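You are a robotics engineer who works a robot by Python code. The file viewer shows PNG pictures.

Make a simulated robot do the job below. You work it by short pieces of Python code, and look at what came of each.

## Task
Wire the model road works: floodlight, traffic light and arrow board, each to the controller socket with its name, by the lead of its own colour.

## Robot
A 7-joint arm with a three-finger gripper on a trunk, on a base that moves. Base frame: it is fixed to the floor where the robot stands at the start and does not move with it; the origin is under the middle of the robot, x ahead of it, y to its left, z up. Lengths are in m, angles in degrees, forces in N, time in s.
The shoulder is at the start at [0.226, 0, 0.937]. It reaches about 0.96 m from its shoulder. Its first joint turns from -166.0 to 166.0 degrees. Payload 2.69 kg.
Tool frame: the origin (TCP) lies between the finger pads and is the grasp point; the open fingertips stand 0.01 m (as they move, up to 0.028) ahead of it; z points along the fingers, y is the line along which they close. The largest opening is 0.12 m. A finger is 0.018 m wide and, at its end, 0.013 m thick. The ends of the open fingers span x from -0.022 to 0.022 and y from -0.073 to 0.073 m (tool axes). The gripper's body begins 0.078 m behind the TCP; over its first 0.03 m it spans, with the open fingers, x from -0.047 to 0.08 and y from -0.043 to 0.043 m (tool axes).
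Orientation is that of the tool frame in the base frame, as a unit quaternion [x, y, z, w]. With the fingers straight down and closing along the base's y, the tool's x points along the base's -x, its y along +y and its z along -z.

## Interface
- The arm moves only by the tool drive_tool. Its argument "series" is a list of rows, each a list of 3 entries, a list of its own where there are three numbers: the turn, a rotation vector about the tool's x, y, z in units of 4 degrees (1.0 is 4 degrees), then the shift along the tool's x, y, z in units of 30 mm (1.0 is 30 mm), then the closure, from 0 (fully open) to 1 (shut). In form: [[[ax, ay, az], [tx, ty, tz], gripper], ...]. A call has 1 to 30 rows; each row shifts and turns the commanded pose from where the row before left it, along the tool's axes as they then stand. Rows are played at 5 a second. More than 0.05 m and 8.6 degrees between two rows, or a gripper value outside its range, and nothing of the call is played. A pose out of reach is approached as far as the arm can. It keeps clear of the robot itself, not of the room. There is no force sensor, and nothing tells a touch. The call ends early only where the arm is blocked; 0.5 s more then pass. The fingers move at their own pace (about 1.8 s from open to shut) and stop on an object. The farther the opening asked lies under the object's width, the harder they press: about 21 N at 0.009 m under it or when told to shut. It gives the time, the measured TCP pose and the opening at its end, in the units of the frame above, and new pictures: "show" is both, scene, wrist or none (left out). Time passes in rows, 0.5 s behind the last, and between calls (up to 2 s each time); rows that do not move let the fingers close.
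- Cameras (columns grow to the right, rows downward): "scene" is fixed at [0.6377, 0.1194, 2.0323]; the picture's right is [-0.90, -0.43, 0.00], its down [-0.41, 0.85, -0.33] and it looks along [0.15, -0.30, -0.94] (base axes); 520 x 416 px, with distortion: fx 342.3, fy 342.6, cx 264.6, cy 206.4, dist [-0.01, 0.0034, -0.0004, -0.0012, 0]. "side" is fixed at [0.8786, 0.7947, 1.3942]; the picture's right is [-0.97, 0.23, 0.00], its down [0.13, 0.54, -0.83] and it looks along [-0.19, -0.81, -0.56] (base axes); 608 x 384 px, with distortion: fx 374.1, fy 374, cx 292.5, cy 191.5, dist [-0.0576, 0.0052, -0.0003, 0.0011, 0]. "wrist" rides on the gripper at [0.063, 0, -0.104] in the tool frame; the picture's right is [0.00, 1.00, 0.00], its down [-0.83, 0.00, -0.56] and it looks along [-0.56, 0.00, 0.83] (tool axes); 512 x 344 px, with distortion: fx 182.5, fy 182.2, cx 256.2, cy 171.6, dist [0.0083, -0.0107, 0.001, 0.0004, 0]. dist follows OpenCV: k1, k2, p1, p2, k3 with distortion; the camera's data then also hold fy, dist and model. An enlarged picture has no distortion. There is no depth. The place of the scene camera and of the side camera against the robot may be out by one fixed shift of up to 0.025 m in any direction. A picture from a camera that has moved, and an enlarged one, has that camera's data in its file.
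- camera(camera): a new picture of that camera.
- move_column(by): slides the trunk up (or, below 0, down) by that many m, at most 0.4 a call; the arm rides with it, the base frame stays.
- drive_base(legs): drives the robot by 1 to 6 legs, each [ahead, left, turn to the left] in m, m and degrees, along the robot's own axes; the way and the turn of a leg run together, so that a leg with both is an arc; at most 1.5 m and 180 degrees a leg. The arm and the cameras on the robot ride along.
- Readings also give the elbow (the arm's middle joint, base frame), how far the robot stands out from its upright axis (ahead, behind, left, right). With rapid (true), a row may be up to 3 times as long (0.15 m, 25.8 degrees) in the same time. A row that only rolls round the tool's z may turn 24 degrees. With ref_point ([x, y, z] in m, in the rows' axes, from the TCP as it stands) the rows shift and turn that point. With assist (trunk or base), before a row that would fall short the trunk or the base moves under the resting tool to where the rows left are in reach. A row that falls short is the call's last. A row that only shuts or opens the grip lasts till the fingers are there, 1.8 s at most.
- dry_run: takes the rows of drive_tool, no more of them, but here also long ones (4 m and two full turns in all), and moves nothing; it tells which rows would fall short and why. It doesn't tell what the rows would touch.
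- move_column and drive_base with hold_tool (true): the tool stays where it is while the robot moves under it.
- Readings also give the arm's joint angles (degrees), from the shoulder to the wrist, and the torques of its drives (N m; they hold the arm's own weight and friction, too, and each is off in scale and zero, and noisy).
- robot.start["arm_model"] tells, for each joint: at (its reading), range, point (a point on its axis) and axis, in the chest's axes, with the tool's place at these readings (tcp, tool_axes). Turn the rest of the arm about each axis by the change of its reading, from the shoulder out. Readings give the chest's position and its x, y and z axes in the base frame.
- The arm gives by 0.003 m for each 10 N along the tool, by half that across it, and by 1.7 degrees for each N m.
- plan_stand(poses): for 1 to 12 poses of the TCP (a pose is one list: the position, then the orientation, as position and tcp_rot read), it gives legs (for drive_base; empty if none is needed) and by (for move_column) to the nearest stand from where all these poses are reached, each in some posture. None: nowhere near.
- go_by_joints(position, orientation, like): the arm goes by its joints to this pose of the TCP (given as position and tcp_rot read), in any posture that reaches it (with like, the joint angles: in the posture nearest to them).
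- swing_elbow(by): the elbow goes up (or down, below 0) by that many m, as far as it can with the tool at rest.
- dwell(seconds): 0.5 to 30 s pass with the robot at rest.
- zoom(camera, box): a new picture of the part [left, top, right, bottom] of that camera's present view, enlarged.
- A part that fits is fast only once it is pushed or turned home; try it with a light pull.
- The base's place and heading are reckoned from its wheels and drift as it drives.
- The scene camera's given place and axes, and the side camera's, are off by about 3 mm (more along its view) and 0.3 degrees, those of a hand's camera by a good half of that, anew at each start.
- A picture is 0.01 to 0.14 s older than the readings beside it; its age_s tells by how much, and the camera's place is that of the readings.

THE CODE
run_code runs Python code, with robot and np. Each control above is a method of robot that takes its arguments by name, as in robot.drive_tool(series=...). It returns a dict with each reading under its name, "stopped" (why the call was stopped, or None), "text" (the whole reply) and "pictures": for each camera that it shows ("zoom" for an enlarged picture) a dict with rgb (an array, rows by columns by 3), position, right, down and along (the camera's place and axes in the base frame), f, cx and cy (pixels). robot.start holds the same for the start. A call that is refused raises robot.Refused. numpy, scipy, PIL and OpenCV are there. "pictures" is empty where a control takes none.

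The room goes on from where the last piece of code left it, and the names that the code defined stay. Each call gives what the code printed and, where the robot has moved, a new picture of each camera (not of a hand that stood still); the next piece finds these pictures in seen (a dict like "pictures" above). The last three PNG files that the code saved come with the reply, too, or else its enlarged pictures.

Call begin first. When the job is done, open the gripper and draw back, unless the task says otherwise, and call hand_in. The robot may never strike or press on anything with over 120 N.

Request:
begin()

```text
The code runs in /workdir/runs/start0.
time_s: 0.0
position: [0.2768, -0.3173, 1.098]
tcp_rot: [0.0, 1.0, -0.001, -0.001]
gripper_width: 0.1201
joint angles: [13.5, 123.8, 48.8, 101.4, 43.7, 115.2, 41.2]
joint torques: [-0.23, 10.24, -6.02, -4.53, -0.11, 0.11, 0.32]
elbow: [0.4976, -0.0899, 1.1555]
trunk travel left (down, up): [-0.514, 0.099]
robot x, y, heading: [0.0002, -0.0008, -0.2]
stands out: [0.574, 0.306, 0.306, 0.4]
chest position: [0.126, -0.0006, 0.9367]
chest axes: [[1.0, 0.0, 0.0], [0.0, 1.0, 0.0], [0.0, 0.0, 1.0]]
at 0 s; pictures: scene, wrist, side
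```

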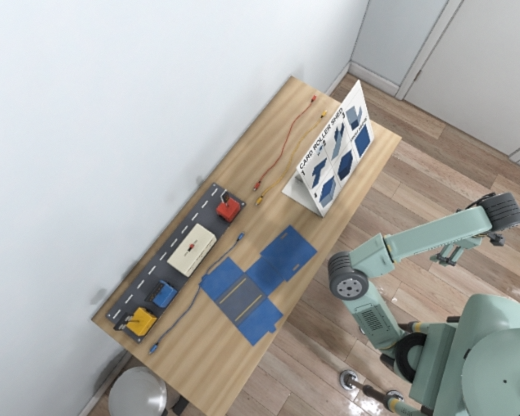

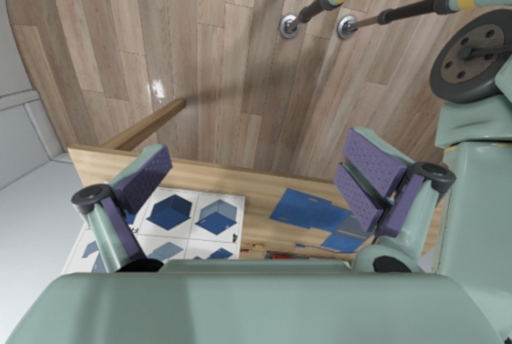

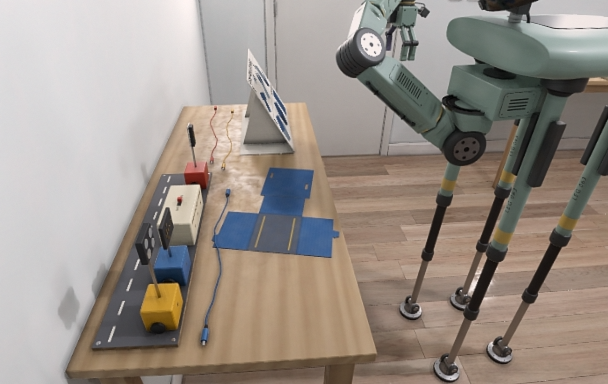

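```python
import numpy as np
from PIL import Image
print({k:v for k,v in robot.start.items() if k not in('pictures',)})
for k,p in robot.start['pictures'].items():
    print(k,{a:b for a,b in p.items() if a!='rgb'})
z=robot.zoom(camera='scene',box=[90,170,270,370])
Image.fromarray(z['pictures']['zoom']['rgb']).save('a.png')
print({a:b for a,b in z['pictures']['zoom'].items() if a!='rgb'}, z['pictures']['zoom']['rgb'].shape)
z=robot.zoom(camera='scene',box=[220,70,390,240])
Image.fromarray(z['pictures']['zoom']['rgb']).save('b.png')
z=robot.zoom(camera='side',box=[80,160,280,360])
Image.fromarray(z['pictures']['zoom']['rgb']).save('c.png')
```

```text
{'stopped': None, 'text': 'time_s: 0.0\nposition: [0.2768, -0.3173, 1.098]\ntcp_rot: [0.0, 1.0, -0.001, -0.001]\ngripper_width: 0.1201\njoint angles: [13.5, 123.8, 48.8, 101.4, 43.7, 115.2, 41.2]\njoint torques: [-0.23, 10.24, -6.02, -4.53, -0.11, 0.11, 0.32]\nelbow: [0.4976, -0.0899, 1.1555]\ntrunk travel left (down, up): [-0.514, 0.099]\nrobot x, y, heading: [0.0002, -0.0008, -0.2]\nstands out: [0.574, 0.306, 0.306, 0.4]\nchest position: [0.126, -0.0006, 0.9367]\nchest axes: [[1.0, 0.0, 0.0], [0.0, 1.0, 0.0], [0.0, 0.0, 1.0]]', 'time_s': 0.0, 'position': [0.2768, -0.3173, 1.098], 'tcp_rot': [0.0, 1.0, -0.001, -0.001], 'gripper_width': 0.1201, 'joint angles': [13.5, 123.8, 48.8, 101.4, 43.7, 115.2, 41.2], 'joint torques': [-0.23, 10.24, -6.02, -4.53, -0.11, 0.11, 0.32], 'elbow': [0.4976, -0.0899, 1.1555], 'trunk travel left (down, up)': [-0.514, 0.099], 'robot x, y, heading': [0.0002, -0.0008, -0.2], 'stands out': [0.574, 0.306, 0.306, 0.4], 'chest position': [0.126, -0.0006, 0.9367], 'chest axes': [[1.0, 0.0, 0.0], [0.0, 1.0, 0.0], [0.0, 0.0, 1.0]], 'arm_model': {'at': [13.51, 123.76, 48.79, 101.4, 43.75, 115.16, 41.17],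 'range': [[-164.0, 164.0], [-66.0, 124.0], [-147.0, 147.0], [2.0, 147.0], [-164.0, 164.0], [-115.0, 115.0], [-172.0, 172.0]], 'point': [[0.1, 0.0, 0.1], [0.1, 0.0, 0.0], [0.1873, -0.021, 0.06], [0.3723, -0.0927, 0.2194], [0.318, -0.1725, 0.2916], [0.1513, -0.3181, 0.3962], [0.1512, -0.3182, 0.3262]], 'axis': [[0.0, 0.0, -1.0], [-0.2337, -0.9723, 0.0], [0.8084, -0.1943, 0.5557], [0.2525, -0.7383, -0.6255], [-0.681, -0.5948, 0.4271], [0.6577, -0.7533, -0.0003], [-0.0018, -0.0012, -1.0]], 'slides': [False, False, False, False, False, False, False], 'tcp': [0.1509, -0.3184, 0.1608], 'tool_axes': [[-1.0, 0.0008, 0.0018], [0.0007, 1.0, -0.0012], [-0.0018, -0.0012, -1.0]]}}
scene {'position': array([0.6377, 0.1194, 2.0323]), 'right': array([-0.9009, -0.4341,  0.    ]), 'down': array([-0.4091,  0.8491, -0.3342]), 'along': array([ 0.1451, -0.3011, -0.9425]), 'f': 342.3, 'cx': 264.6, 'cy': 206.4, 'fy': 342.6, 'dist': array([-0.01  ,  0.0034, -0.0004, -0.0012,  0.    ]), 'model': 'radial', 'age_s': 0.045}
wrist {'position': array([ 0.2153, -0.318 ,  1.2021]), 'right': array([-4.1e-03,  1.0e+00, -9.0e-04]), 'down': array([0.8324, 0.0039, 0.554 ]), 'along': array([ 0.554 ,  0.0015, -0.8324]), 'f': 182.5, 'cx': 256.2, 'cy': 171.6, 'fy': 182.2, 'dist': array([ 0.0083, -0.0107,  0.001 ,  0.0004,  0.    ]), 'model': 'radial', 'age_s': 0.042}
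side {'position': array([0.8786, 0.7947, 1.3942]), 'right': array([-0.9731,  0.2302,  0.    ]), 'down': array([ 0.1279,  0.5407, -0.8315]), 'along': array([-0.1914, -0.8091, -0.5556]), 'f': 374.1, 'cx': 292.5, 'cy': 191.5, 'fy': 374.0, 'dist': array([-0.0576,  0.0052, -0.0003,  0.0011,  0.    ]), 'model': 'radial', 'age_s': 0.023}
{'position': array([0.6377, 0.1194, 2.0323]), 'right': array([-0.9009, -0.4341,  0.    ]), 'down': array([-0.4091,  0.8491, -0.3342]), 'along': array([ 0.1451, -0.3011, -0.9425]), 'f': 712.4, 'cx': 436.3, 'cy': 75.7, 'age_s': 0.045} (417, 520, 3)
at 0 s; pictures: a.png, b.png, c.png
```

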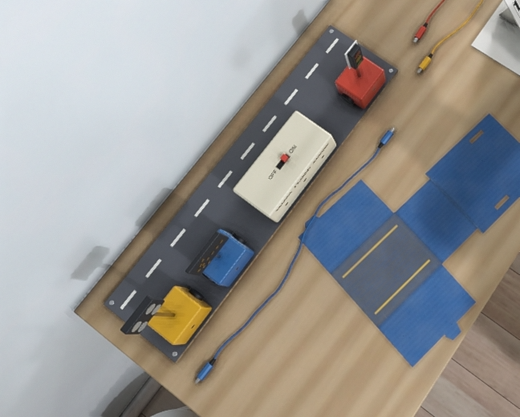

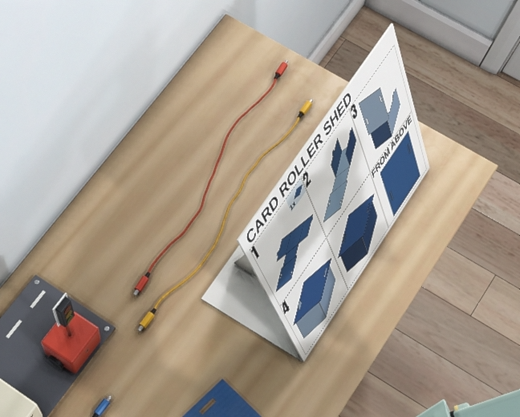

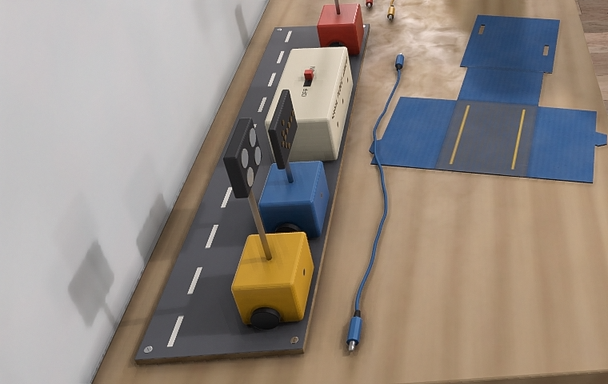

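```python
def zs(cam,box,name):
    z=robot.zoom(camera=cam,box=box)['pictures']['zoom']
    Image.fromarray(z['rgb']).save(name)
    return z
z1=zs('scene',[160,215,230,285],'a.png')
z2=zs('side',[140,150,240,250],'b.png')
z3=zs('side',[125,255,235,355],'c.png')
```

```text
at 0 s; pictures: a.png, b.png, c.png
```

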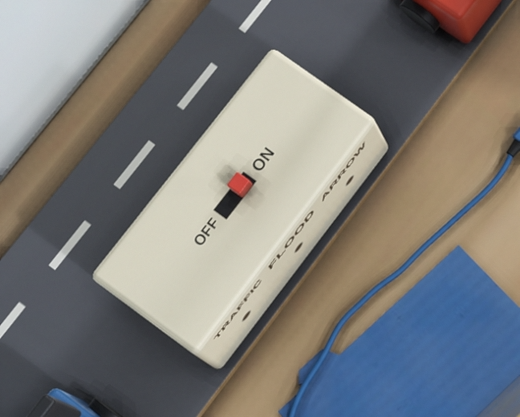

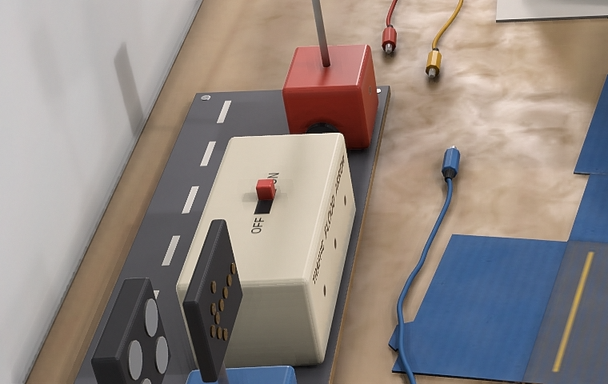

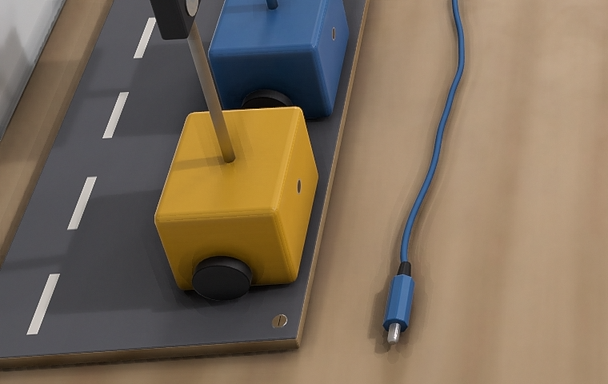

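```python
import cv2
from scipy.spatial.transform import Rotation as Rot
def ray(c,u,v):
    f=c['f']; fy=c.get('fy',f)
    if 'dist' in c and c['dist'] is not None:
        K=np.array([[f,0,c['cx']],[0,fy,c['cy']],[0,0,1.]])
        x,y=cv2.undistortPoints(np.array([[[u,v]]],float),K,np.array(c['dist'],float))[0,0]
    else:
        x=(u-c['cx'])/f; y=(v-c['cy'])/fy
    d=x*np.array(c['right'])+y*np.array(c['down'])+np.array(c['along'])
    return np.array(c['position'],float), d/np.linalg.norm(d)
def tri(*obs):
    A=np.zeros((3,3)); b=np.zeros(3); R=[]
    for c,u,v in obs:
        o,d=ray(c,u,v); M=np.eye(3)-np.outer(d,d); A+=M; b+=M@o; R.append((o,M))
    p=np.linalg.solve(A,b)
    return p,[round(float(np.linalg.norm(M@(p-o))),4) for o,M in R]
def onz(c,u,v,z):
    o,d=ray(c,u,v); return o+d*(z-o[2])/d[2]
def onplane(c,u,v,p,n):
    o,d=ray(c,u,v); return o+d*np.dot(np.array(p)-o,n)/np.dot(d,n)
def proj(c,p):
    q=np.array(p,float)-np.array(c['position'])
    x=q@np.array(c['right']);y=q@np.array(c['down']);z=q@np.array(c['along'])
    x/=z;y/=z
    if 'dist' in c:
        k1,k2,p1,p2,k3=c['dist']; r2=x*x+y*y; s=1+k1*r2+k2*r2*r2+k3*r2**3
        x,y=x*s+2*p1*x*y+p2*(r2+2*x*x), y*s+p1*(r2+2*y*y)+2*p2*x*y
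    return np.array([c['cx']+c['f']*x,c['cy']+c.get('fy',c['f'])*y])
np.set_printoptions(precision=4,suppress=True)
print('traffic',tri((z1,246,316),(z2,324,290)))
print('flood',tri((z1,298,247),(z2,336,243)))
print('arrow',tri((z1,350,181),(z2,346,200)))
S=robot.start['pictures']['scene'];D=robot.start['pictures']['side']
print('table far right corner',tri((S,291,75),(D,183,107)))
print('table near right corner',tri((S,402,137),(D,306,103)))
print('table far left corner',tri((S,91,319),(D,66,372)))
print('blue plug R',tri((S,241,236),(D,228,192)))
print('blue plug L',tri((S,154,348),(D,205,337)))
print('red plug L',tri((S,257,186),(D,212,160)))
print('red plug R',tri((S,313,98),(D,216,108)))
print('yel plug L',tri((S,260,200),(D,224,166)))
print('yel plug R',tri((S,323,114),(D,233,113)))
print('sign top',tri((S,359,80),(D,248,48)))
print('floodlight sock',onplane(z3,299,186,[0.97,0,0],[1,0,0]))
```

```text
traffic (array([0.95  , 0.051 , 0.8213]), [0.0026, 0.0026])
flood (array([0.9418, 0.0017, 0.8213]), [0.0032, 0.0032])
arrow (array([ 0.9335, -0.0472,  0.8213]), [0.0029, 0.0029])
table far right corner (array([ 0.9943, -0.9007,  0.7744]), [0.0025, 0.0025])
table near right corner (array([ 0.4398, -0.8099,  0.7763]), [0.0048, 0.0048])
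table far left corner (array([1.1931, 0.3572, 0.7726]), [0.004, 0.004])
blue plug R (array([ 0.8558, -0.134 ,  0.7854]), [0.0025, 0.0025])
blue plug L (array([0.944 , 0.3412, 0.7797]), [0.003, 0.003])
red plug L (array([ 0.8912, -0.3425,  0.7848]), [0.0026, 0.0026])
red plug R (array([ 0.851 , -0.8189,  0.787 ]), [0.0055, 0.0055])
yel plug L (array([ 0.8549, -0.2951,  0.7831]), [0.0027, 0.0027])
yel plug R (array([ 0.7817, -0.7701,  0.7757]), [0.0058, 0.0058])
sign top (array([ 0.6941, -0.766 ,  1.0458]), [0.0003, 0.0003])
floodlight sock [0.97   0.3573 0.8996]
at 0 s; pictures: none, as the robot has not moved
```

```python
last={}
def upd(r):
    global last
    last=r
    if r.get('stopped'): print('STOPPED:',r['stopped'])
    return r
def show(r=None):
    r=r or last
    print('t',r['time_s'],'pos',r['position'],'rot',r['tcp_rot'],'w',r['gripper_width'],'\n q',r['joint angles'],'tau',r['joint torques'],'elbow',r['elbow'])
r=upd(robot.move_column(by=0.085)); print(r['text'])
r=upd(robot.drive_base(legs=[[0.185,0.09,0],[0,0,-9.3]])); print(r['text'])
```

```text
time_s: 1.6
position: [0.2769, -0.3183, 1.1812]
tcp_rot: [0.0, 1.0, -0.001, -0.001]
gripper_width: 0.1201
joint angles: [13.6, 123.8, 48.6, 101.1, 43.7, 115.5, 41.1]
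joint torques: [0.16, 11.01, -6.43, -4.89, -0.24, 0.15, 0.35]
elbow: [0.5011, -0.093, 1.2393]
trunk travel left (down, up): [-0.599, 0.014]
robot x, y, heading: [0.0002, -0.0008, -0.2]
stands out: [0.573, 0.306, 0.306, 0.4]
chest position: [0.1257, -0.0001, 1.0205]
chest axes: [[1.0, 0.0, 0.0], [0.0, 1.0, 0.0], [0.0, 0.0, 1.0]]
time_s: 4.1
position: [0.4065, -0.265, 1.1839]
tcp_rot: [0.078, 0.997, 0.0, -0.001]
gripper_width: 0.1201
joint angles: [13.7, 123.8, 48.6, 101.0, 43.7, 115.5, 41.1]
joint torques: [-0.74, 9.96, -6.34, -4.2, -0.11, 0.0, 0.31]
elbow: [0.6588, -0.0797, 1.2391]
trunk travel left (down, up): [-0.597, 0.016]
robot x, y, heading: [0.1839, 0.0897, -9.0]
stands out: [0.573, 0.306, 0.306, 0.4]
chest position: [0.3061, 0.0701, 1.0208]
chest axes: [[0.9879, -0.1549, 0.0003], [0.1549, 0.9879, 0.0001], [-0.0003, -0.0001, 1.0]]
at 4 s; pictures: scene, wrist, side
```

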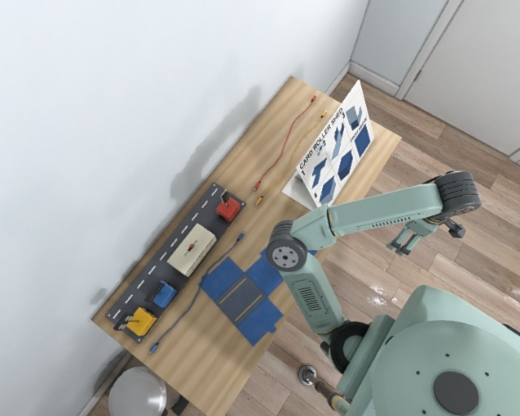

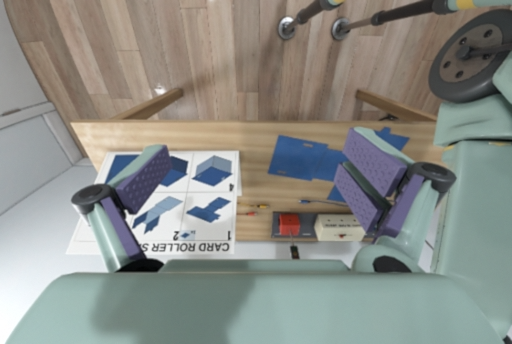

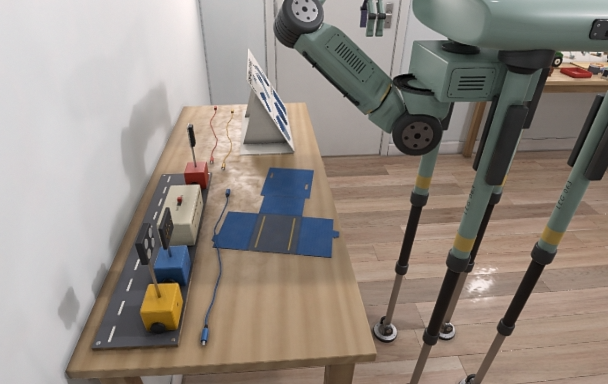

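```python
YAW0=-9.5
def setframe(y):
    global YAW0,U,V
    YAW0=y
    U=np.array([np.cos(np.radians(y)),np.sin(np.radians(y)),0]);V=np.array([-U[1],U[0],0])
setframe(-9.5)
Z=np.array([0,0,1.])
def W(u,v,z): return u*U+v*V+z*Z
def T(p): p=np.array(p); return np.array([p@U,p@V,p[2]])
def ori(yaw=0,tilt=0,roll=0):
    t=np.radians(tilt)
    M=np.array([[-np.cos(t),0,-np.sin(t)],[0,1,0],[np.sin(t),0,-np.cos(t)]]).T
    return Rot.from_euler('z',YAW0+yaw,degrees=True)*Rot.from_euler('x',roll,degrees=True)*Rot.from_matrix(M)
def meas(): return np.array(last['position']),Rot.from_quat(last['tcp_rot'])
cmd={'p':meas()[0],'R':meas()[1],'g':0.0}
def sync(): cmd['p'],cmd['R']=meas()
def mkrows(p0,R0,p1,R1,g,step=0.03,astep=6):
    d=np.linalg.norm(p1-p0); rv=(R0.inv()*R1).as_rotvec()
    n=max(1,int(np.ceil(max(d/step,np.degrees(np.linalg.norm(rv))/astep)-1e-9)))
    rows=[];Rk=R0
    for k in range(n):
        sh=Rk.inv().apply((p1-p0)/n)
        rows.append([list(map(float,np.degrees(rv/n)/4)),list(map(float,sh/0.03)),float(g)])
        Rk=Rk*Rot.from_rotvec(rv/n)
    return rows
def play(rows,show='none'):
    r=None
    for i in range(0,len(rows),30):
        r=upd(robot.drive_tool(series=rows[i:i+30],show=show if i+30>=len(rows) else 'none'))
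        if r.get('stopped'): break
    return r
def path(wps,g=None,step=0.03,astep=6,show='none',dry=False):
    g=cmd['g'] if g is None else g
    p,R=cmd['p'],cmd['R'];rows=[]
    for p1,R1 in wps:
        p1=p if p1 is None else np.array(p1,float); R1=R if R1 is None else R1
        rows+=mkrows(p,R,p1,R1,g,step,astep);p,R=p1,R1
    if dry: return robot.dry_run(series=rows)['text']
    r=play(rows,show)
    cmd.update(p=p,R=R,g=g)
    pm,Rm=meas()
    e=T(pm-p); ea=np.degrees((Rm*R.inv()).as_rotvec())
    print('at',T(pm),'err mm',np.round(e*1000,1),'deg',np.round(T(ea),2),'w',r['gripper_width'],'q',r['joint angles'])
    if r.get('stopped'): print(r['text']); sync()
    return r
def go(p=None,R=None,**k): return path([(p,R)],**k)
def grip(g):
    r=play([[[0,0,0],[0,0,0],float(g)]]); cmd['g']=g; print('w',r['gripper_width']); return r
print(path([(W(0.65,-0.05,1.15),ori()),(W(0.75,0.15,1.0),ori(0,20))],dry=True,step=0.045))
for (u,v,z,y,t) in [(0.92,0.45,0.84,0,0),(0.92,0.45,0.84,0,20),(0.9,-0.15,0.80,90,0),(0.9,-0.15,0.80,-90,0),(0.874,0.49,0.8,90,0),(0.9,0.15,0.84,0,0)]:
    print((u,v,z,y,t),robot.plan_stand(poses=[list(W(u,v,z))+list(ori(y,t).as_quat())])['text'])
```

```text
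every row is in reach
(0.92, 0.45, 0.84, 0, 0) legs: [[0.075, 0.0, 0.0]]
by: 0.0
(0.92, 0.45, 0.84, 0, 20) legs: []
by: 0.0
(0.9, -0.15, 0.8, 90, 0) legs: []
by: 0.0
(0.9, -0.15, 0.8, -90, 0) legs: []
by: 0.0
(0.874, 0.49, 0.8, 90, 0) legs: [[0.0, 0.075, 0.0]]
by: 0.0
(0.9, 0.15, 0.84, 0, 0) legs: []
by: 0.0
at 4 s; pictures: scene, wrist, side
```

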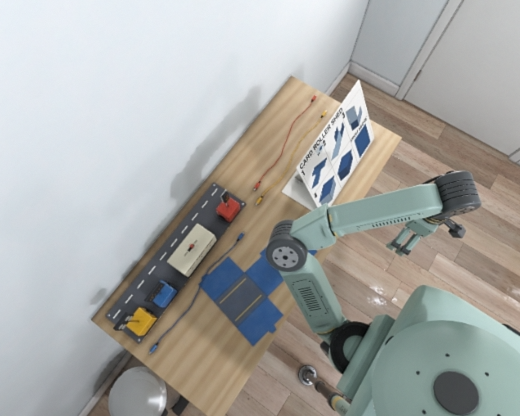

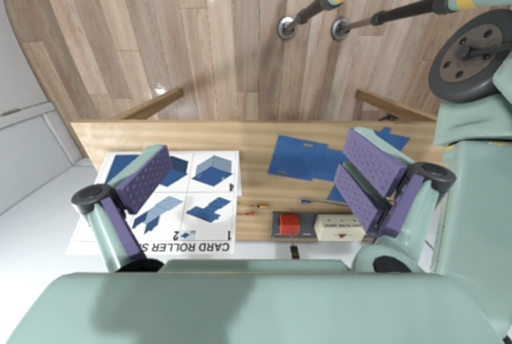

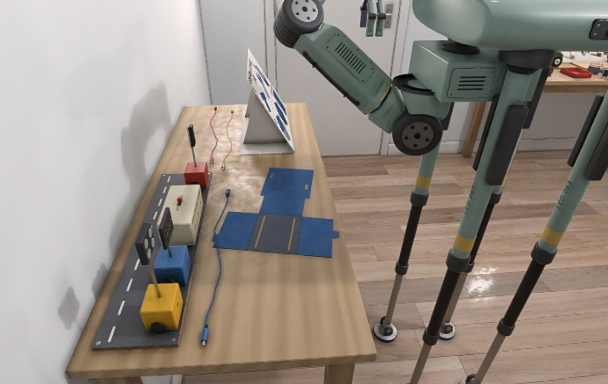

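```python
path([(W(0.62,-0.08,1.15),ori()),(W(0.70,0.10,1.05),ori(0,10))],step=0.04)
r=upd(robot.drive_base(legs=[[0.065,0.055,0]])); print(r['text']); sync(); print(T(cmd['p']))
```

```text
at [0.7007 0.0995 1.0462] err mm [ 0.7 -0.5 -3.8] deg [-0.33  0.19 -0.08] w 0.1201 q [-66.1, 107.7, 49.3, 129.0, 58.7, 103.9, 107.4]
time_s: 8.2
position: [0.7792, 0.0242, 1.048]
tcp_rot: [0.085, 0.993, -0.009, 0.087]
gripper_width: 0.1201
joint angles: [-66.0, 107.8, 49.2, 129.1, 58.9, 103.9, 107.2]
joint torques: [-0.06, 11.0, -6.63, -4.47, 0.13, 0.08, 0.35]
elbow: [0.6837, 0.3654, 1.1536]
trunk travel left (down, up): [-0.598, 0.015]
robot x, y, heading: [0.2541, 0.1337, -9.1]
stands out: [0.566, 0.306, 0.36, 0.306]
chest position: [0.3783, 0.1152, 1.0205]
chest axes: [[0.9877, -0.1566, -0.0005], [0.1566, 0.9877, -0.0004], [0.0005, 0.0003, 1.0]]
[0.7645 0.1525 1.048 ]
at 8 s; pictures: scene, wrist, side
```

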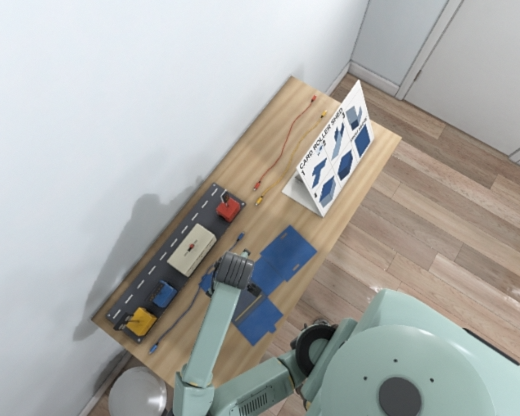

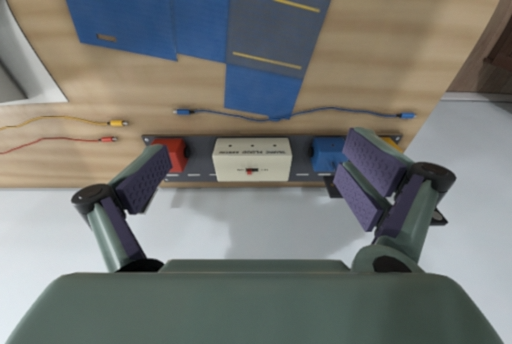

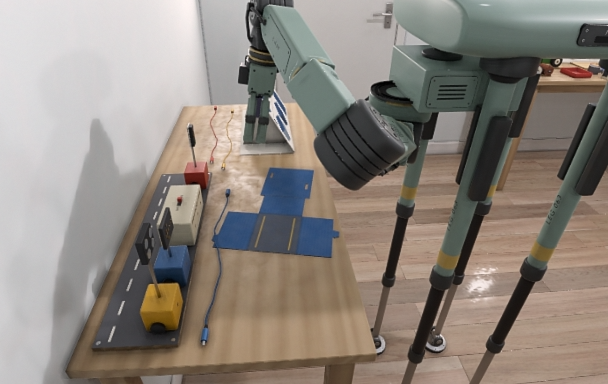

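```python
r=upd(robot.swing_elbow(by=0.08)); show()
go(W(0.84,0.155,0.90),ori(0,10),g=0.7)
def zw(box,name=None,rot=False):
    z=robot.zoom(camera='wrist',box=box)['pictures']['zoom']
    if name: Image.fromarray(z['rgb']).save(name)
    return z
c1=robot.camera(camera='wrist')['pictures']['wrist']
za=zw([176,110,336,220],'a.png')
p=proj(D,meas()[0]); print(p)
zs('side',[int(p[0]-70),int(p[1]-70),int(p[0]+70),int(p[1]+25)],'b.png');
```

```text
t 9.0 pos [0.7792, 0.0242, 1.0483] rot [0.085, 0.993, -0.008, 0.087] w 0.1201 
 q [-73.0, 115.8, 51.5, 129.1, 55.0, 95.4, 112.8] tau [0.18, 9.31, -6.26, -4.95, 0.11, -0.04, 0.28] elbow [0.6402, 0.3693, 1.1969]
at [0.8414 0.1562 0.8998] err mm [ 1.4  1.2 -0.2] deg [ 0.   -0.01  0.29] w 0.0355 q [-64.6, 104.7, 76.9, 131.1, 79.9, 86.2, 111.8]
[228.0653 186.0309]
at 11 s; pictures: scene, wrist, side, a.png, b.png
```

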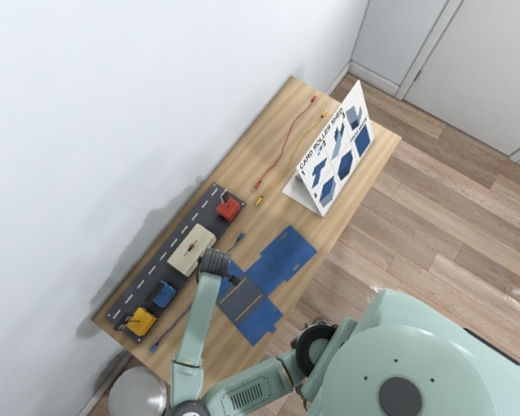

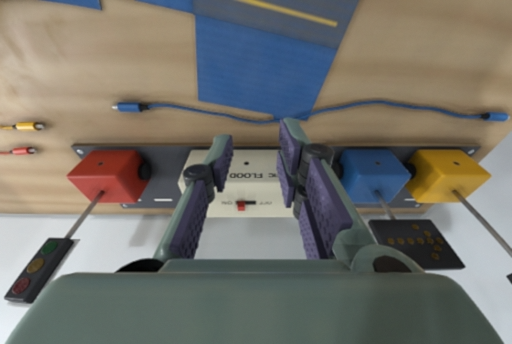

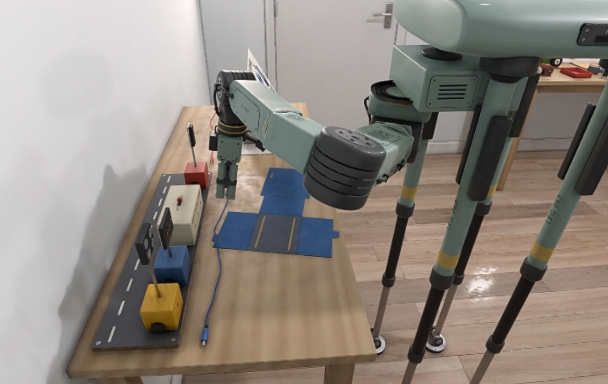

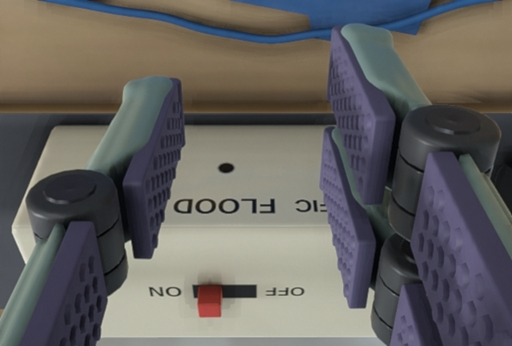

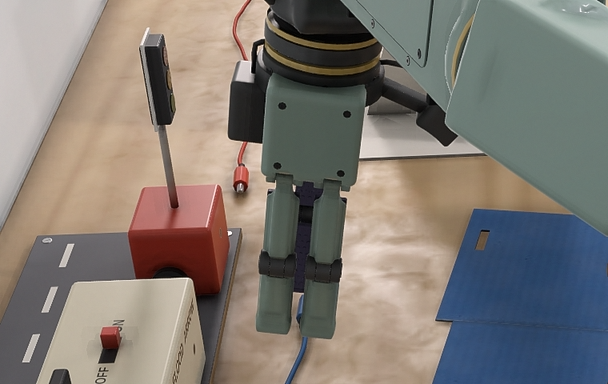

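```python
def zat(cam,P,half=43,name=None,c=None):
    c=c or robot.camera(camera=cam)['pictures'][cam]
    u,v=proj(c,P); H,Wd=c['rgb'].shape[:2]; hv=half*H/Wd
    u=min(max(u,half),Wd-half); v=min(max(v,hv),H-hv)
    z=robot.zoom(camera=cam,box=[int(round(u-half)),int(round(v-hv)),int(round(u+half)),int(round(v+hv))])['pictures']['zoom']
    z['tcp']=meas()
    if name: Image.fromarray(z['rgb']).save(name)
    return z
def mosaic(ims,name,cols=2):
    ims=[i['rgb'] if isinstance(i,dict) else i for i in ims]
    h=max(i.shape[0] for i in ims); w=max(i.shape[1] for i in ims)
    rows=(len(ims)+cols-1)//cols
    M=np.zeros((rows*h,cols*w,3),np.uint8)
    for k,i in enumerate(ims): M[(k//cols)*h:(k//cols)*h+i.shape[0],(k%cols)*w:(k%cols)*w+i.shape[1]]=i
    Image.fromarray(M).save(name)
sock={'T':W(0.928,0.208,0.821),'F':W(0.928,0.158,0.821),'A':W(0.928,0.108,0.821)}
views=[]
for (p,R) in [(W(0.87,0.157,0.86),ori(0,10)),(W(0.86,0.157,0.84),ori(0,35)),(W(0.86,0.157,0.87),ori(25,15)),(W(0.86,0.157,0.87),ori(-25,15))]:
    go(p,R,g=0.0); robot.dwell(seconds=0.6)
    upd(robot.dwell(seconds=0.5))
    c=robot.camera(camera='wrist')['pictures']['wrist']
    views.append({k:zat('wrist',sock[k],c=c) for k in sock})
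mosaic([v[k] for v in views for k in 'AFT'],'a.png',3)
```

```text
at [0.8703 0.1603 0.8608] err mm [0.3 3.3 0.8] deg [0.23 0.23 0.08] w 0.0919 q [-62.0, 102.0, 84.0, 127.4, 85.9, 83.5, 114.0]
at [0.8606 0.1574 0.8406] err mm [0.6 0.4 0.6] deg [0.04 0.68 0.03] w 0.12 q [-68.8, 100.3, 90.1, 146.6, 118.9, 75.6, 95.9]
at [0.8621 0.157  0.8695] err mm [ 2.1  0.  -0.5] deg [0.18 0.7  0.09] w 0.12 q [-59.3, 103.9, 82.9, 130.6, 89.2, 88.4, 83.2]
at [0.8611 0.1565 0.8711] err mm [ 1.1 -0.5  1.1] deg [0.39 0.61 0.05] w 0.12 q [-66.8, 97.0, 79.6, 131.1, 87.2, 82.1, 139.8]
at 21 s; pictures: scene, wrist, side, a.png
```

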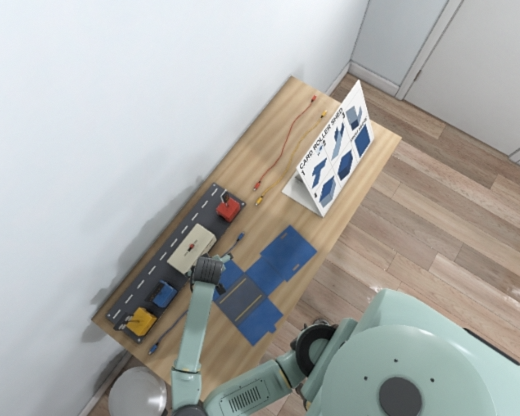

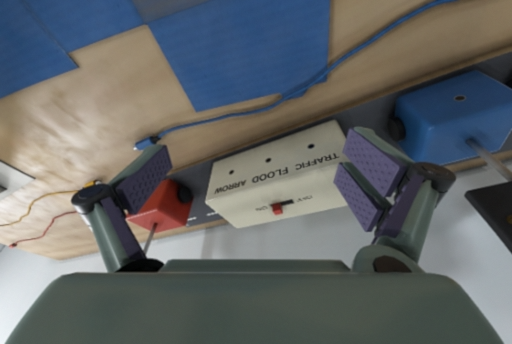

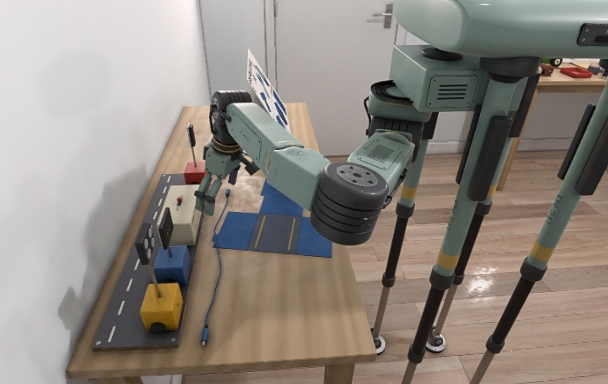

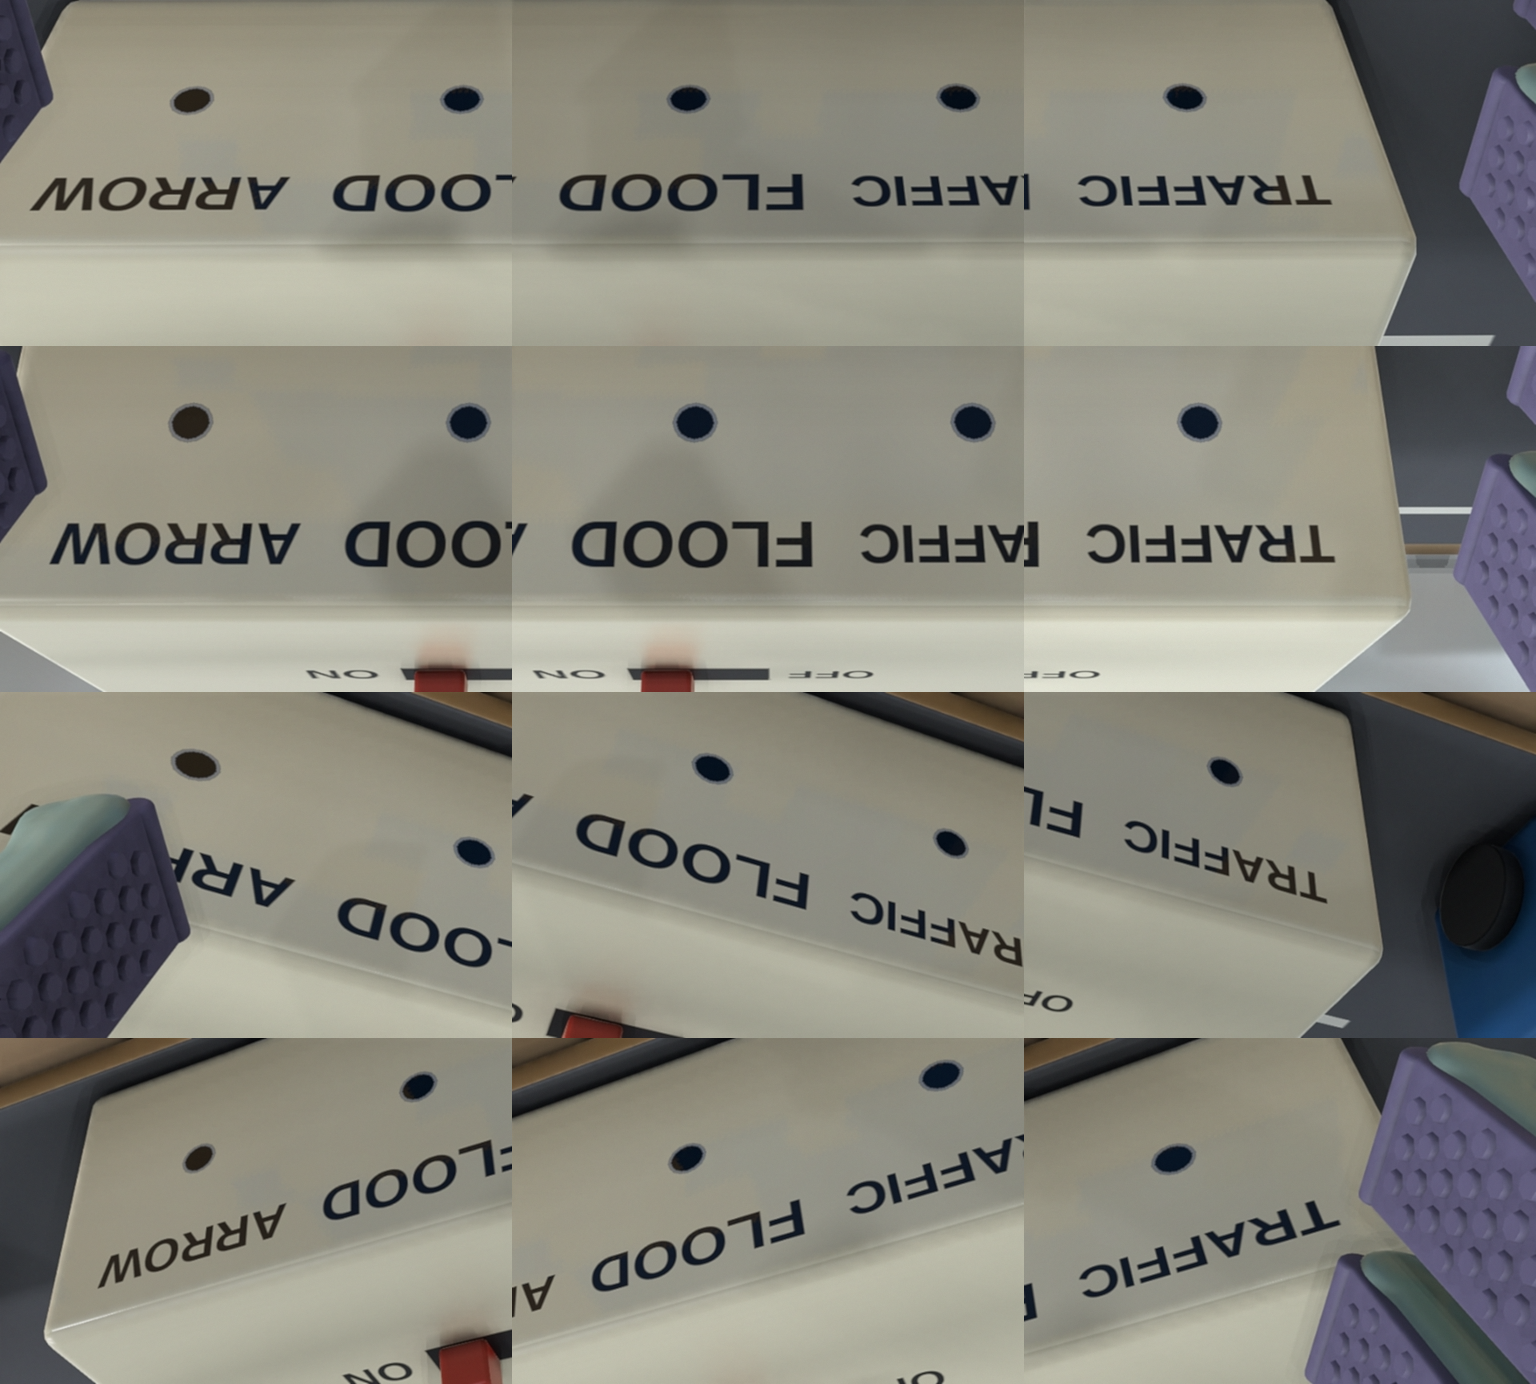

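```python
from scipy import ndimage as ndi
def hole(z,u0,v0,rad=40,th=0.5):
    im=z['rgb'].astype(float).max(2)
    H,Wd=im.shape
    x0,x1,y0,y1=max(0,int(u0-rad)),min(Wd,int(u0+rad)),max(0,int(v0-rad)),min(H,int(v0+rad))
    s=ndi.gaussian_filter(im[y0:y1,x0:x1],0.8)
    bg=np.median(s); lo=np.percentile(s,1.5)
    m=s<lo+(bg-lo)*th
    L,n=ndi.label(m); best=None
    for i in range(1,n+1):
        mm=ndi.binary_fill_holes(L==i); ys,xs=np.nonzero(mm)
        if len(ys)<30: continue
        d=np.hypot(xs.mean()+x0-u0,ys.mean()+y0-v0)
        if best is None or d<best[0]:
            ev=np.linalg.eigvalsh(np.cov(xs,ys))
            best=(d,xs.mean()+x0,ys.mean()+y0,4*np.sqrt(ev))
    return best[1],best[2],best[3]
init={'A':[(192,100),(191,76),(196,72),(199,120)],'F':[(176,99),(183,76),(200,76),(175,120)],'T':[(161,97),(176,76),(200,79),(150,121)]}
obs={k:[] for k in 'AFT'}
for k in 'AFT':
    for v,(a,b) in zip(views,init[k]):
        x,y,d=hole(v[k],a,b); obs[k].append((v[k],x,y))
    p,res=tri(*obs[k]); sock[k]=p
    print(k,T(p),res)
z=views[1]['F']; x,y,d=hole(z,183,76); print(d*((sock['F']-z['position'])@z['along'])/z['f'],z['f'],z['cx'],z['cy'])
d=sock['T']-sock['A']; print(np.linalg.norm(d),np.degrees(np.arctan2(-d[0],d[1])))
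```

```text
A [0.9271 0.0935 0.8027] [0.0007, 0.0006, 0.0003, 0.0004]
F [0.9262 0.1439 0.8031] [0.0008, 0.0007, 0.0003, 0.0002]
T [0.9254 0.194  0.8035] [0.001, 0.0006, 0.0004, 0.0001]
[0.0059 0.0068] 1085.9 257.3 164.3
0.10055329471727893 -8.528437287930263
at 21 s; pictures: none, as the robot has not moved
```

```python
c=seen['wrist'] if 'wrist' in seen else None
print(T(onplane(c1,456,163,W(0.926,0,0),U)),T(onplane(c1,377,163,W(0.926,0,0),U)),T(onplane(c1,101,163,W(0.926,0,0),U)))
for k,(u,v) in {'y':(456,163),'b':(377,163),'r':(101,163)}.items(): sock[k]=onplane(c1,u,v,W(0.926,0,0),U)
dv={k:[] for k in 'ybr'}
def settle(): return upd(robot.dwell(seconds=0.5))
for k in 'by':
    v0=T(sock[k])[1]
    for (p,R) in [(W(0.86,v0,0.86),ori(0,10)),(W(0.86,v0,0.835),ori(0,30)),(W(0.85,v0,0.86),ori(20,15)),(W(0.85,v0,0.86),ori(-20,15))]:
        go(p,R,g=0.3); settle()
        dv[k].append(zat('wrist',sock[k]))
mosaic(dv['b']+dv['y'],'a.png',4)
```

```text
[0.926  0.4373 0.8006] [0.926  0.3241 0.802 ] [ 0.926  -0.0556  0.8051]
at [0.8598 0.3248 0.8603] err mm [-0.2  0.7  0.3] deg [-0.03  0.56  0.06] w 0.0841 q [-84.0, 95.7, 82.1, 123.8, 87.0, 86.1, 139.9]
at [0.8616 0.3239 0.8348] err mm [ 1.6 -0.1 -0.2] deg [-0.24  0.79 -0.05] w 0.0841 q [-95.1, 88.1, 86.5, 137.5, 108.7, 72.1, 135.5]
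at [0.8521 0.3237 0.8597] err mm [ 2.1 -0.4 -0.3] deg [-0.05  0.7  -0.06] w 0.0841 q [-85.2, 95.7, 81.8, 129.5, 93.4, 86.6, 115.6]
at [0.8517 0.3231 0.8595] err mm [ 1.7 -1.  -0.5] deg [-0.06  0.51  0.16] w 0.0841 q [-88.8, 91.2, 79.4, 126.5, 87.0, 83.9, 162.0]
at [0.8627 0.4367 0.8605] err mm [ 2.7 -0.6  0.5] deg [-0.03  0.79 -0.17] w 0.0841 q [-91.3, 93.8, 81.7, 112.8, 86.6, 87.6, 158.6]
at [0.861  0.4379 0.8341] err mm [ 1.   0.6 -0.9] deg [ 0.25  0.61 -0.04] w 0.0841 q [-103.9, 83.9, 83.8, 125.9, 102.2, 71.2, 158.1]
at [0.8497 0.4371 0.8613] err mm [-0.3 -0.2  1.3] deg [ 0.42  0.71 -0.01] w 0.0841 q [-94.4, 91.9, 81.4, 120.1, 94.6, 86.7, 134.7]
at [0.8512 0.4366 0.8596] err mm [ 1.2 -0.7 -0.4] deg [0.03 0.59 7.63] w 0.0841 q [-96.1, 89.1, 80.0, 116.3, 88.1, 85.1, 172.5]
at 36 s; pictures: scene, wrist, side
```

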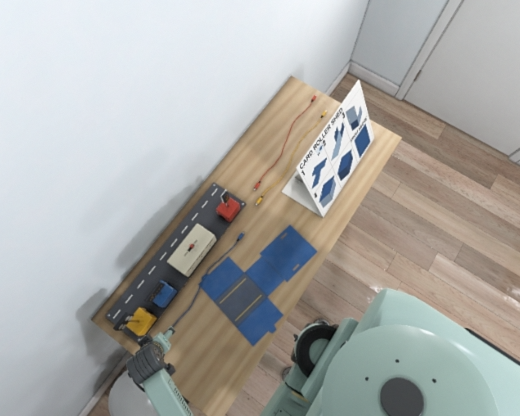

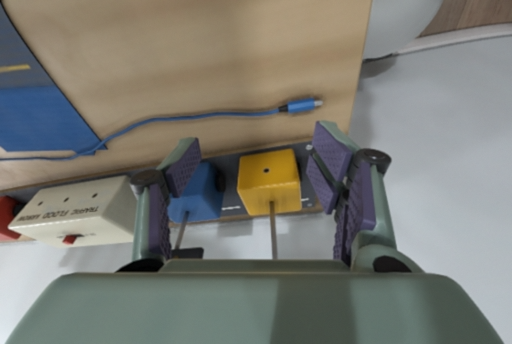

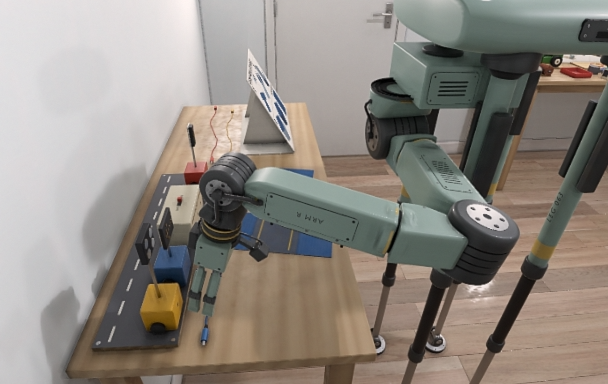

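```python
mosaic(dv['b'],'a.png',2); mosaic(dv['y'],'b.png',2)
zp=zat('wrist',W(0.872,0.475,0.765),name='c.png')
go(W(0.85,0.40,0.87),ori(0,15))
k='r'; v0=T(sock[k])[1]
for (p,R) in [(W(0.86,v0,0.86),ori(0,10)),(W(0.86,v0,0.835),ori(0,28)),(W(0.85,v0,0.86),ori(20,15)),(W(0.85,v0,0.86),ori(-20,15))]:
    go(p,R,g=0.3,step=0.04); settle()
    dv[k].append(zat('wrist',sock[k]))
mosaic(dv['r']+[zp],'c.png',2)
```

```text
at [0.8558 0.3997 0.8695] err mm [ 5.8 -0.3 -0.5] deg [-0.02  0.52  7.54] w 0.0841 q [-92.5, 91.2, 79.9, 122.0, 92.3, 86.3, 143.2]
at [ 0.9258 -0.037   0.8592] err mm [65.8 18.6 -0.8] deg [-4.14 -0.21  9.48] w 0.0841 q [-28.0, 97.7, 85.5, 107.9, 91.1, 87.8, 90.5]
at [ 0.9261 -0.051   0.835 ] err mm [66.1  4.5  0. ] deg [0.   0.93 7.28] w 0.0841 q [-24.4, 101.5, 93.7, 116.8, 108.2, 86.3, 78.8]
at [ 0.9164 -0.0512  0.8598] err mm [66.4  4.3 -0.2] deg [0.21 0.76 7.65] w 0.0841 q [-21.2, 101.0, 88.4, 106.2, 92.2, 94.4, 68.2]
at [ 0.9163 -0.0517  0.8598] err mm [66.3  3.9 -0.2] deg [0.27 0.8  7.66] w 0.0841 q [-27.7, 98.0, 85.6, 111.4, 94.3, 86.6, 108.5]
at 48 s; pictures: scene, wrist, side, a.png, b.png, c.png
```

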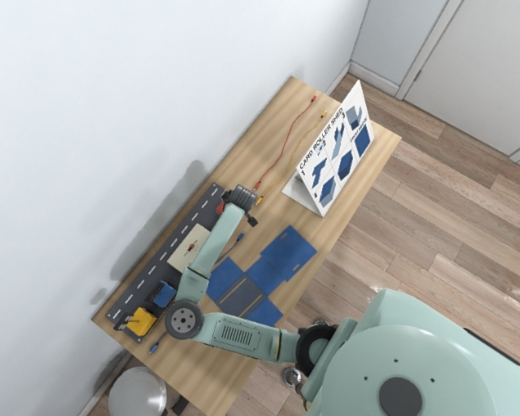

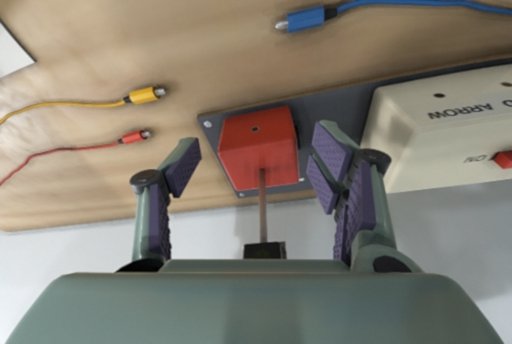

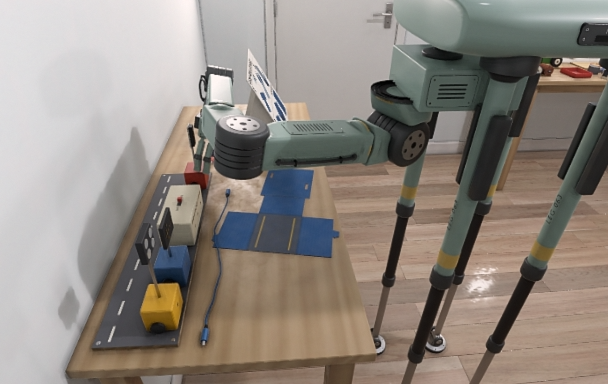

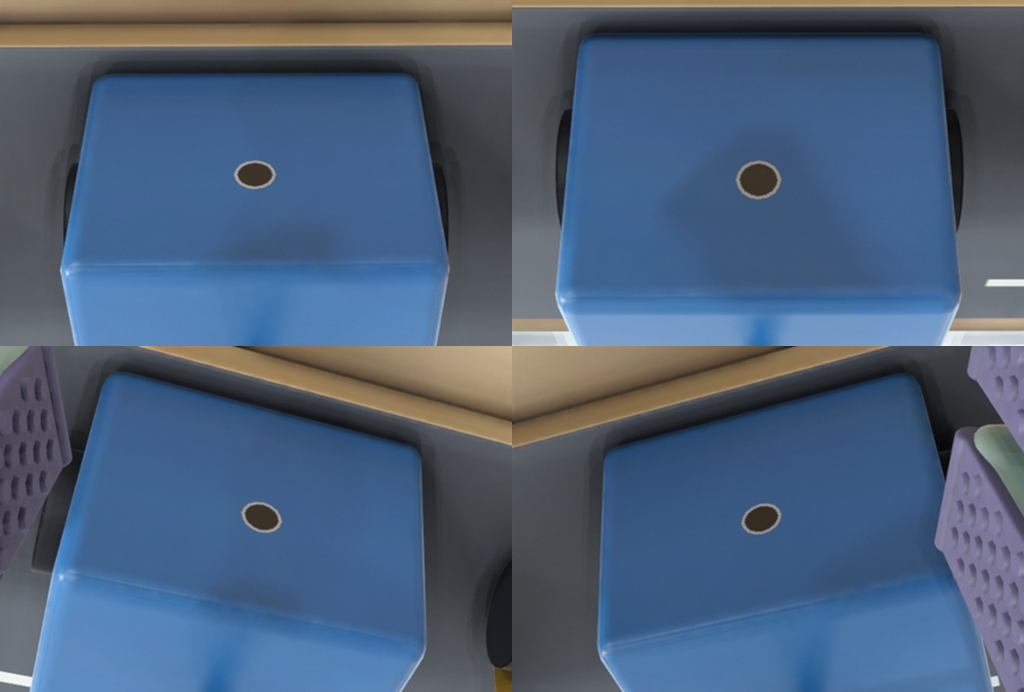

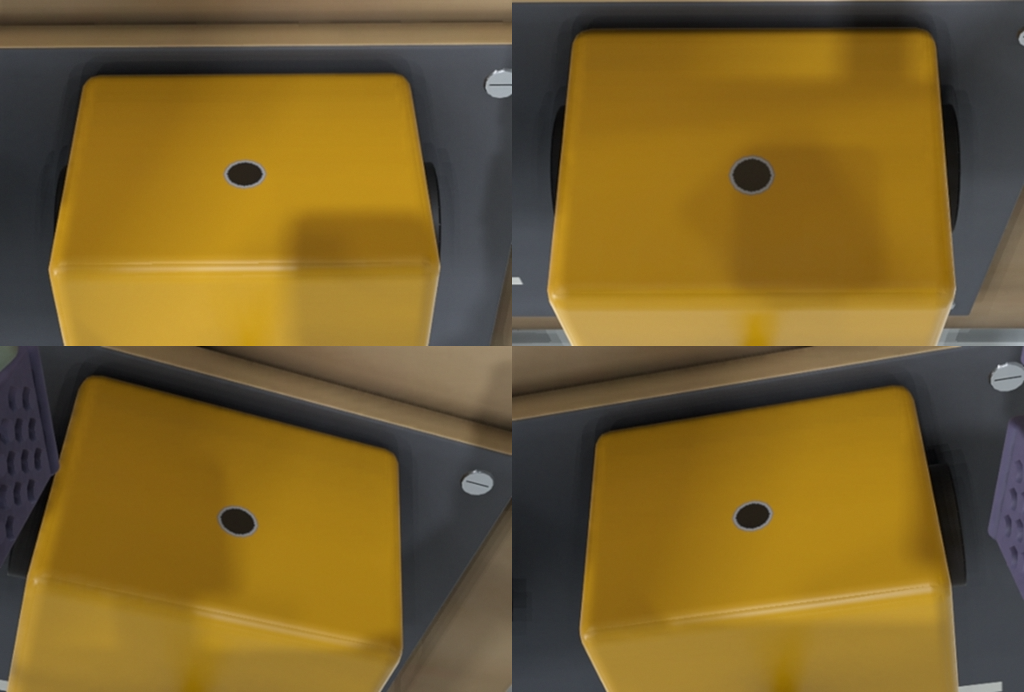

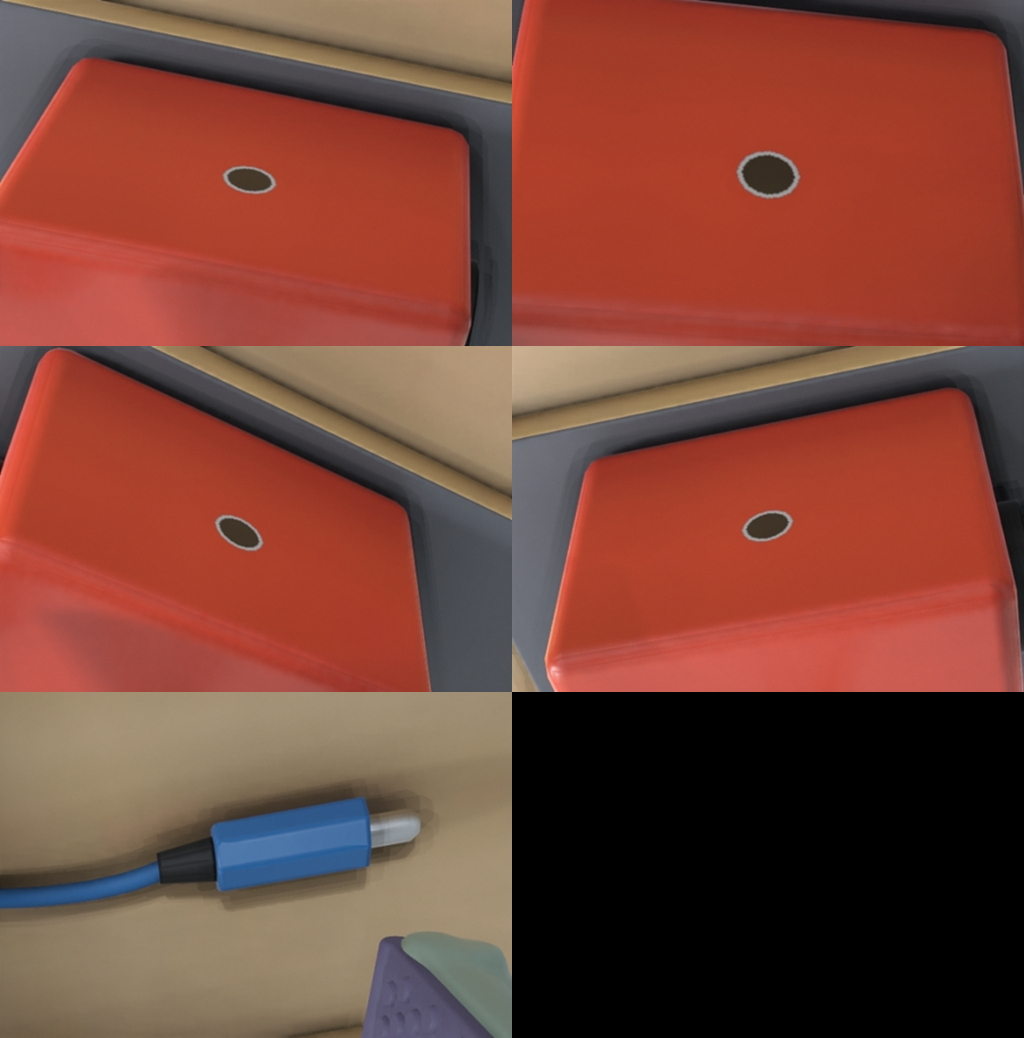

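```python
class Off(Exception): pass
def path(wps,g=None,step=0.03,astep=6,show='none',dry=False,tol=0.005,quiet=False):
    g=cmd['g'] if g is None else g
    p,R=cmd['p'],cmd['R'];rows=[]
    for p1,R1 in wps:
        p1=p if p1 is None else np.array(p1,float); R1=R if R1 is None else R1
        rows+=mkrows(p,R,p1,R1,g,step,astep);p,R=p1,R1
    if dry: return robot.dry_run(series=rows[:30])['text']
    if len(rows)>2:
        t=robot.dry_run(series=rows[:30])['text']
        if 'every row is in reach' not in t: raise Off(t)
    r=play(rows,show)
    cmd.update(p=p,R=R,g=g)
    def err():
        pm,Rm=meas(); return pm,T(pm-p),np.degrees((Rm*R.inv()).as_rotvec())
    pm,e,ea=err()
    if not r.get('stopped') and (np.linalg.norm(e)>0.003 or np.linalg.norm(ea)>1.5) and tol<=0.005:
        r=settle(); pm,e,ea=err()
    if not quiet: print('at',T(pm),'err mm',np.round(e*1000,1),'deg',np.round(T(ea),2),'w',r['gripper_width'],'q',r['joint angles'])
    if r.get('stopped') or np.linalg.norm(e)>tol or np.linalg.norm(ea)>(2.5 if tol<=0.005 else 5):
        print(r['text']); sync(); raise Off('off')
    return r
sync()
p=T(cmd['p'])
go(W(0.84,p[1],0.87),None)
go(W(0.84,-0.05,0.90),ori(0,10))
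z=zs('side',[140,110,240,200],'a.png')
z=zs('scene',[195,170,265,230],'b.png')
Image.fromarray(cv2.resize(np.hstack([D['rgb'][110:200,160:230],robot.camera(camera='side')['pictures']['side']['rgb'][110:200,160:230]]),None,fx=5,fy=5,interpolation=cv2.INTER_CUBIC)).save('c.png')
```

```text
at [ 0.8385 -0.0508  0.8696] err mm [-1.5  1.  -0.4] deg [ 0.16 -0.25 -0.45] w 0.0841 q [-29.6, 100.0, 82.9, 124.4, 91.9, 88.2, 97.5]
at [ 0.8405 -0.0484  0.8997] err mm [ 0.5  1.6 -0.3] deg [ 0.29 -0.22 -0.15] w 0.0841 q [-27.5, 101.6, 80.0, 119.2, 85.2, 93.4, 88.1]
at 50 s; pictures: scene, wrist, side, a.png, b.png, c.png
```

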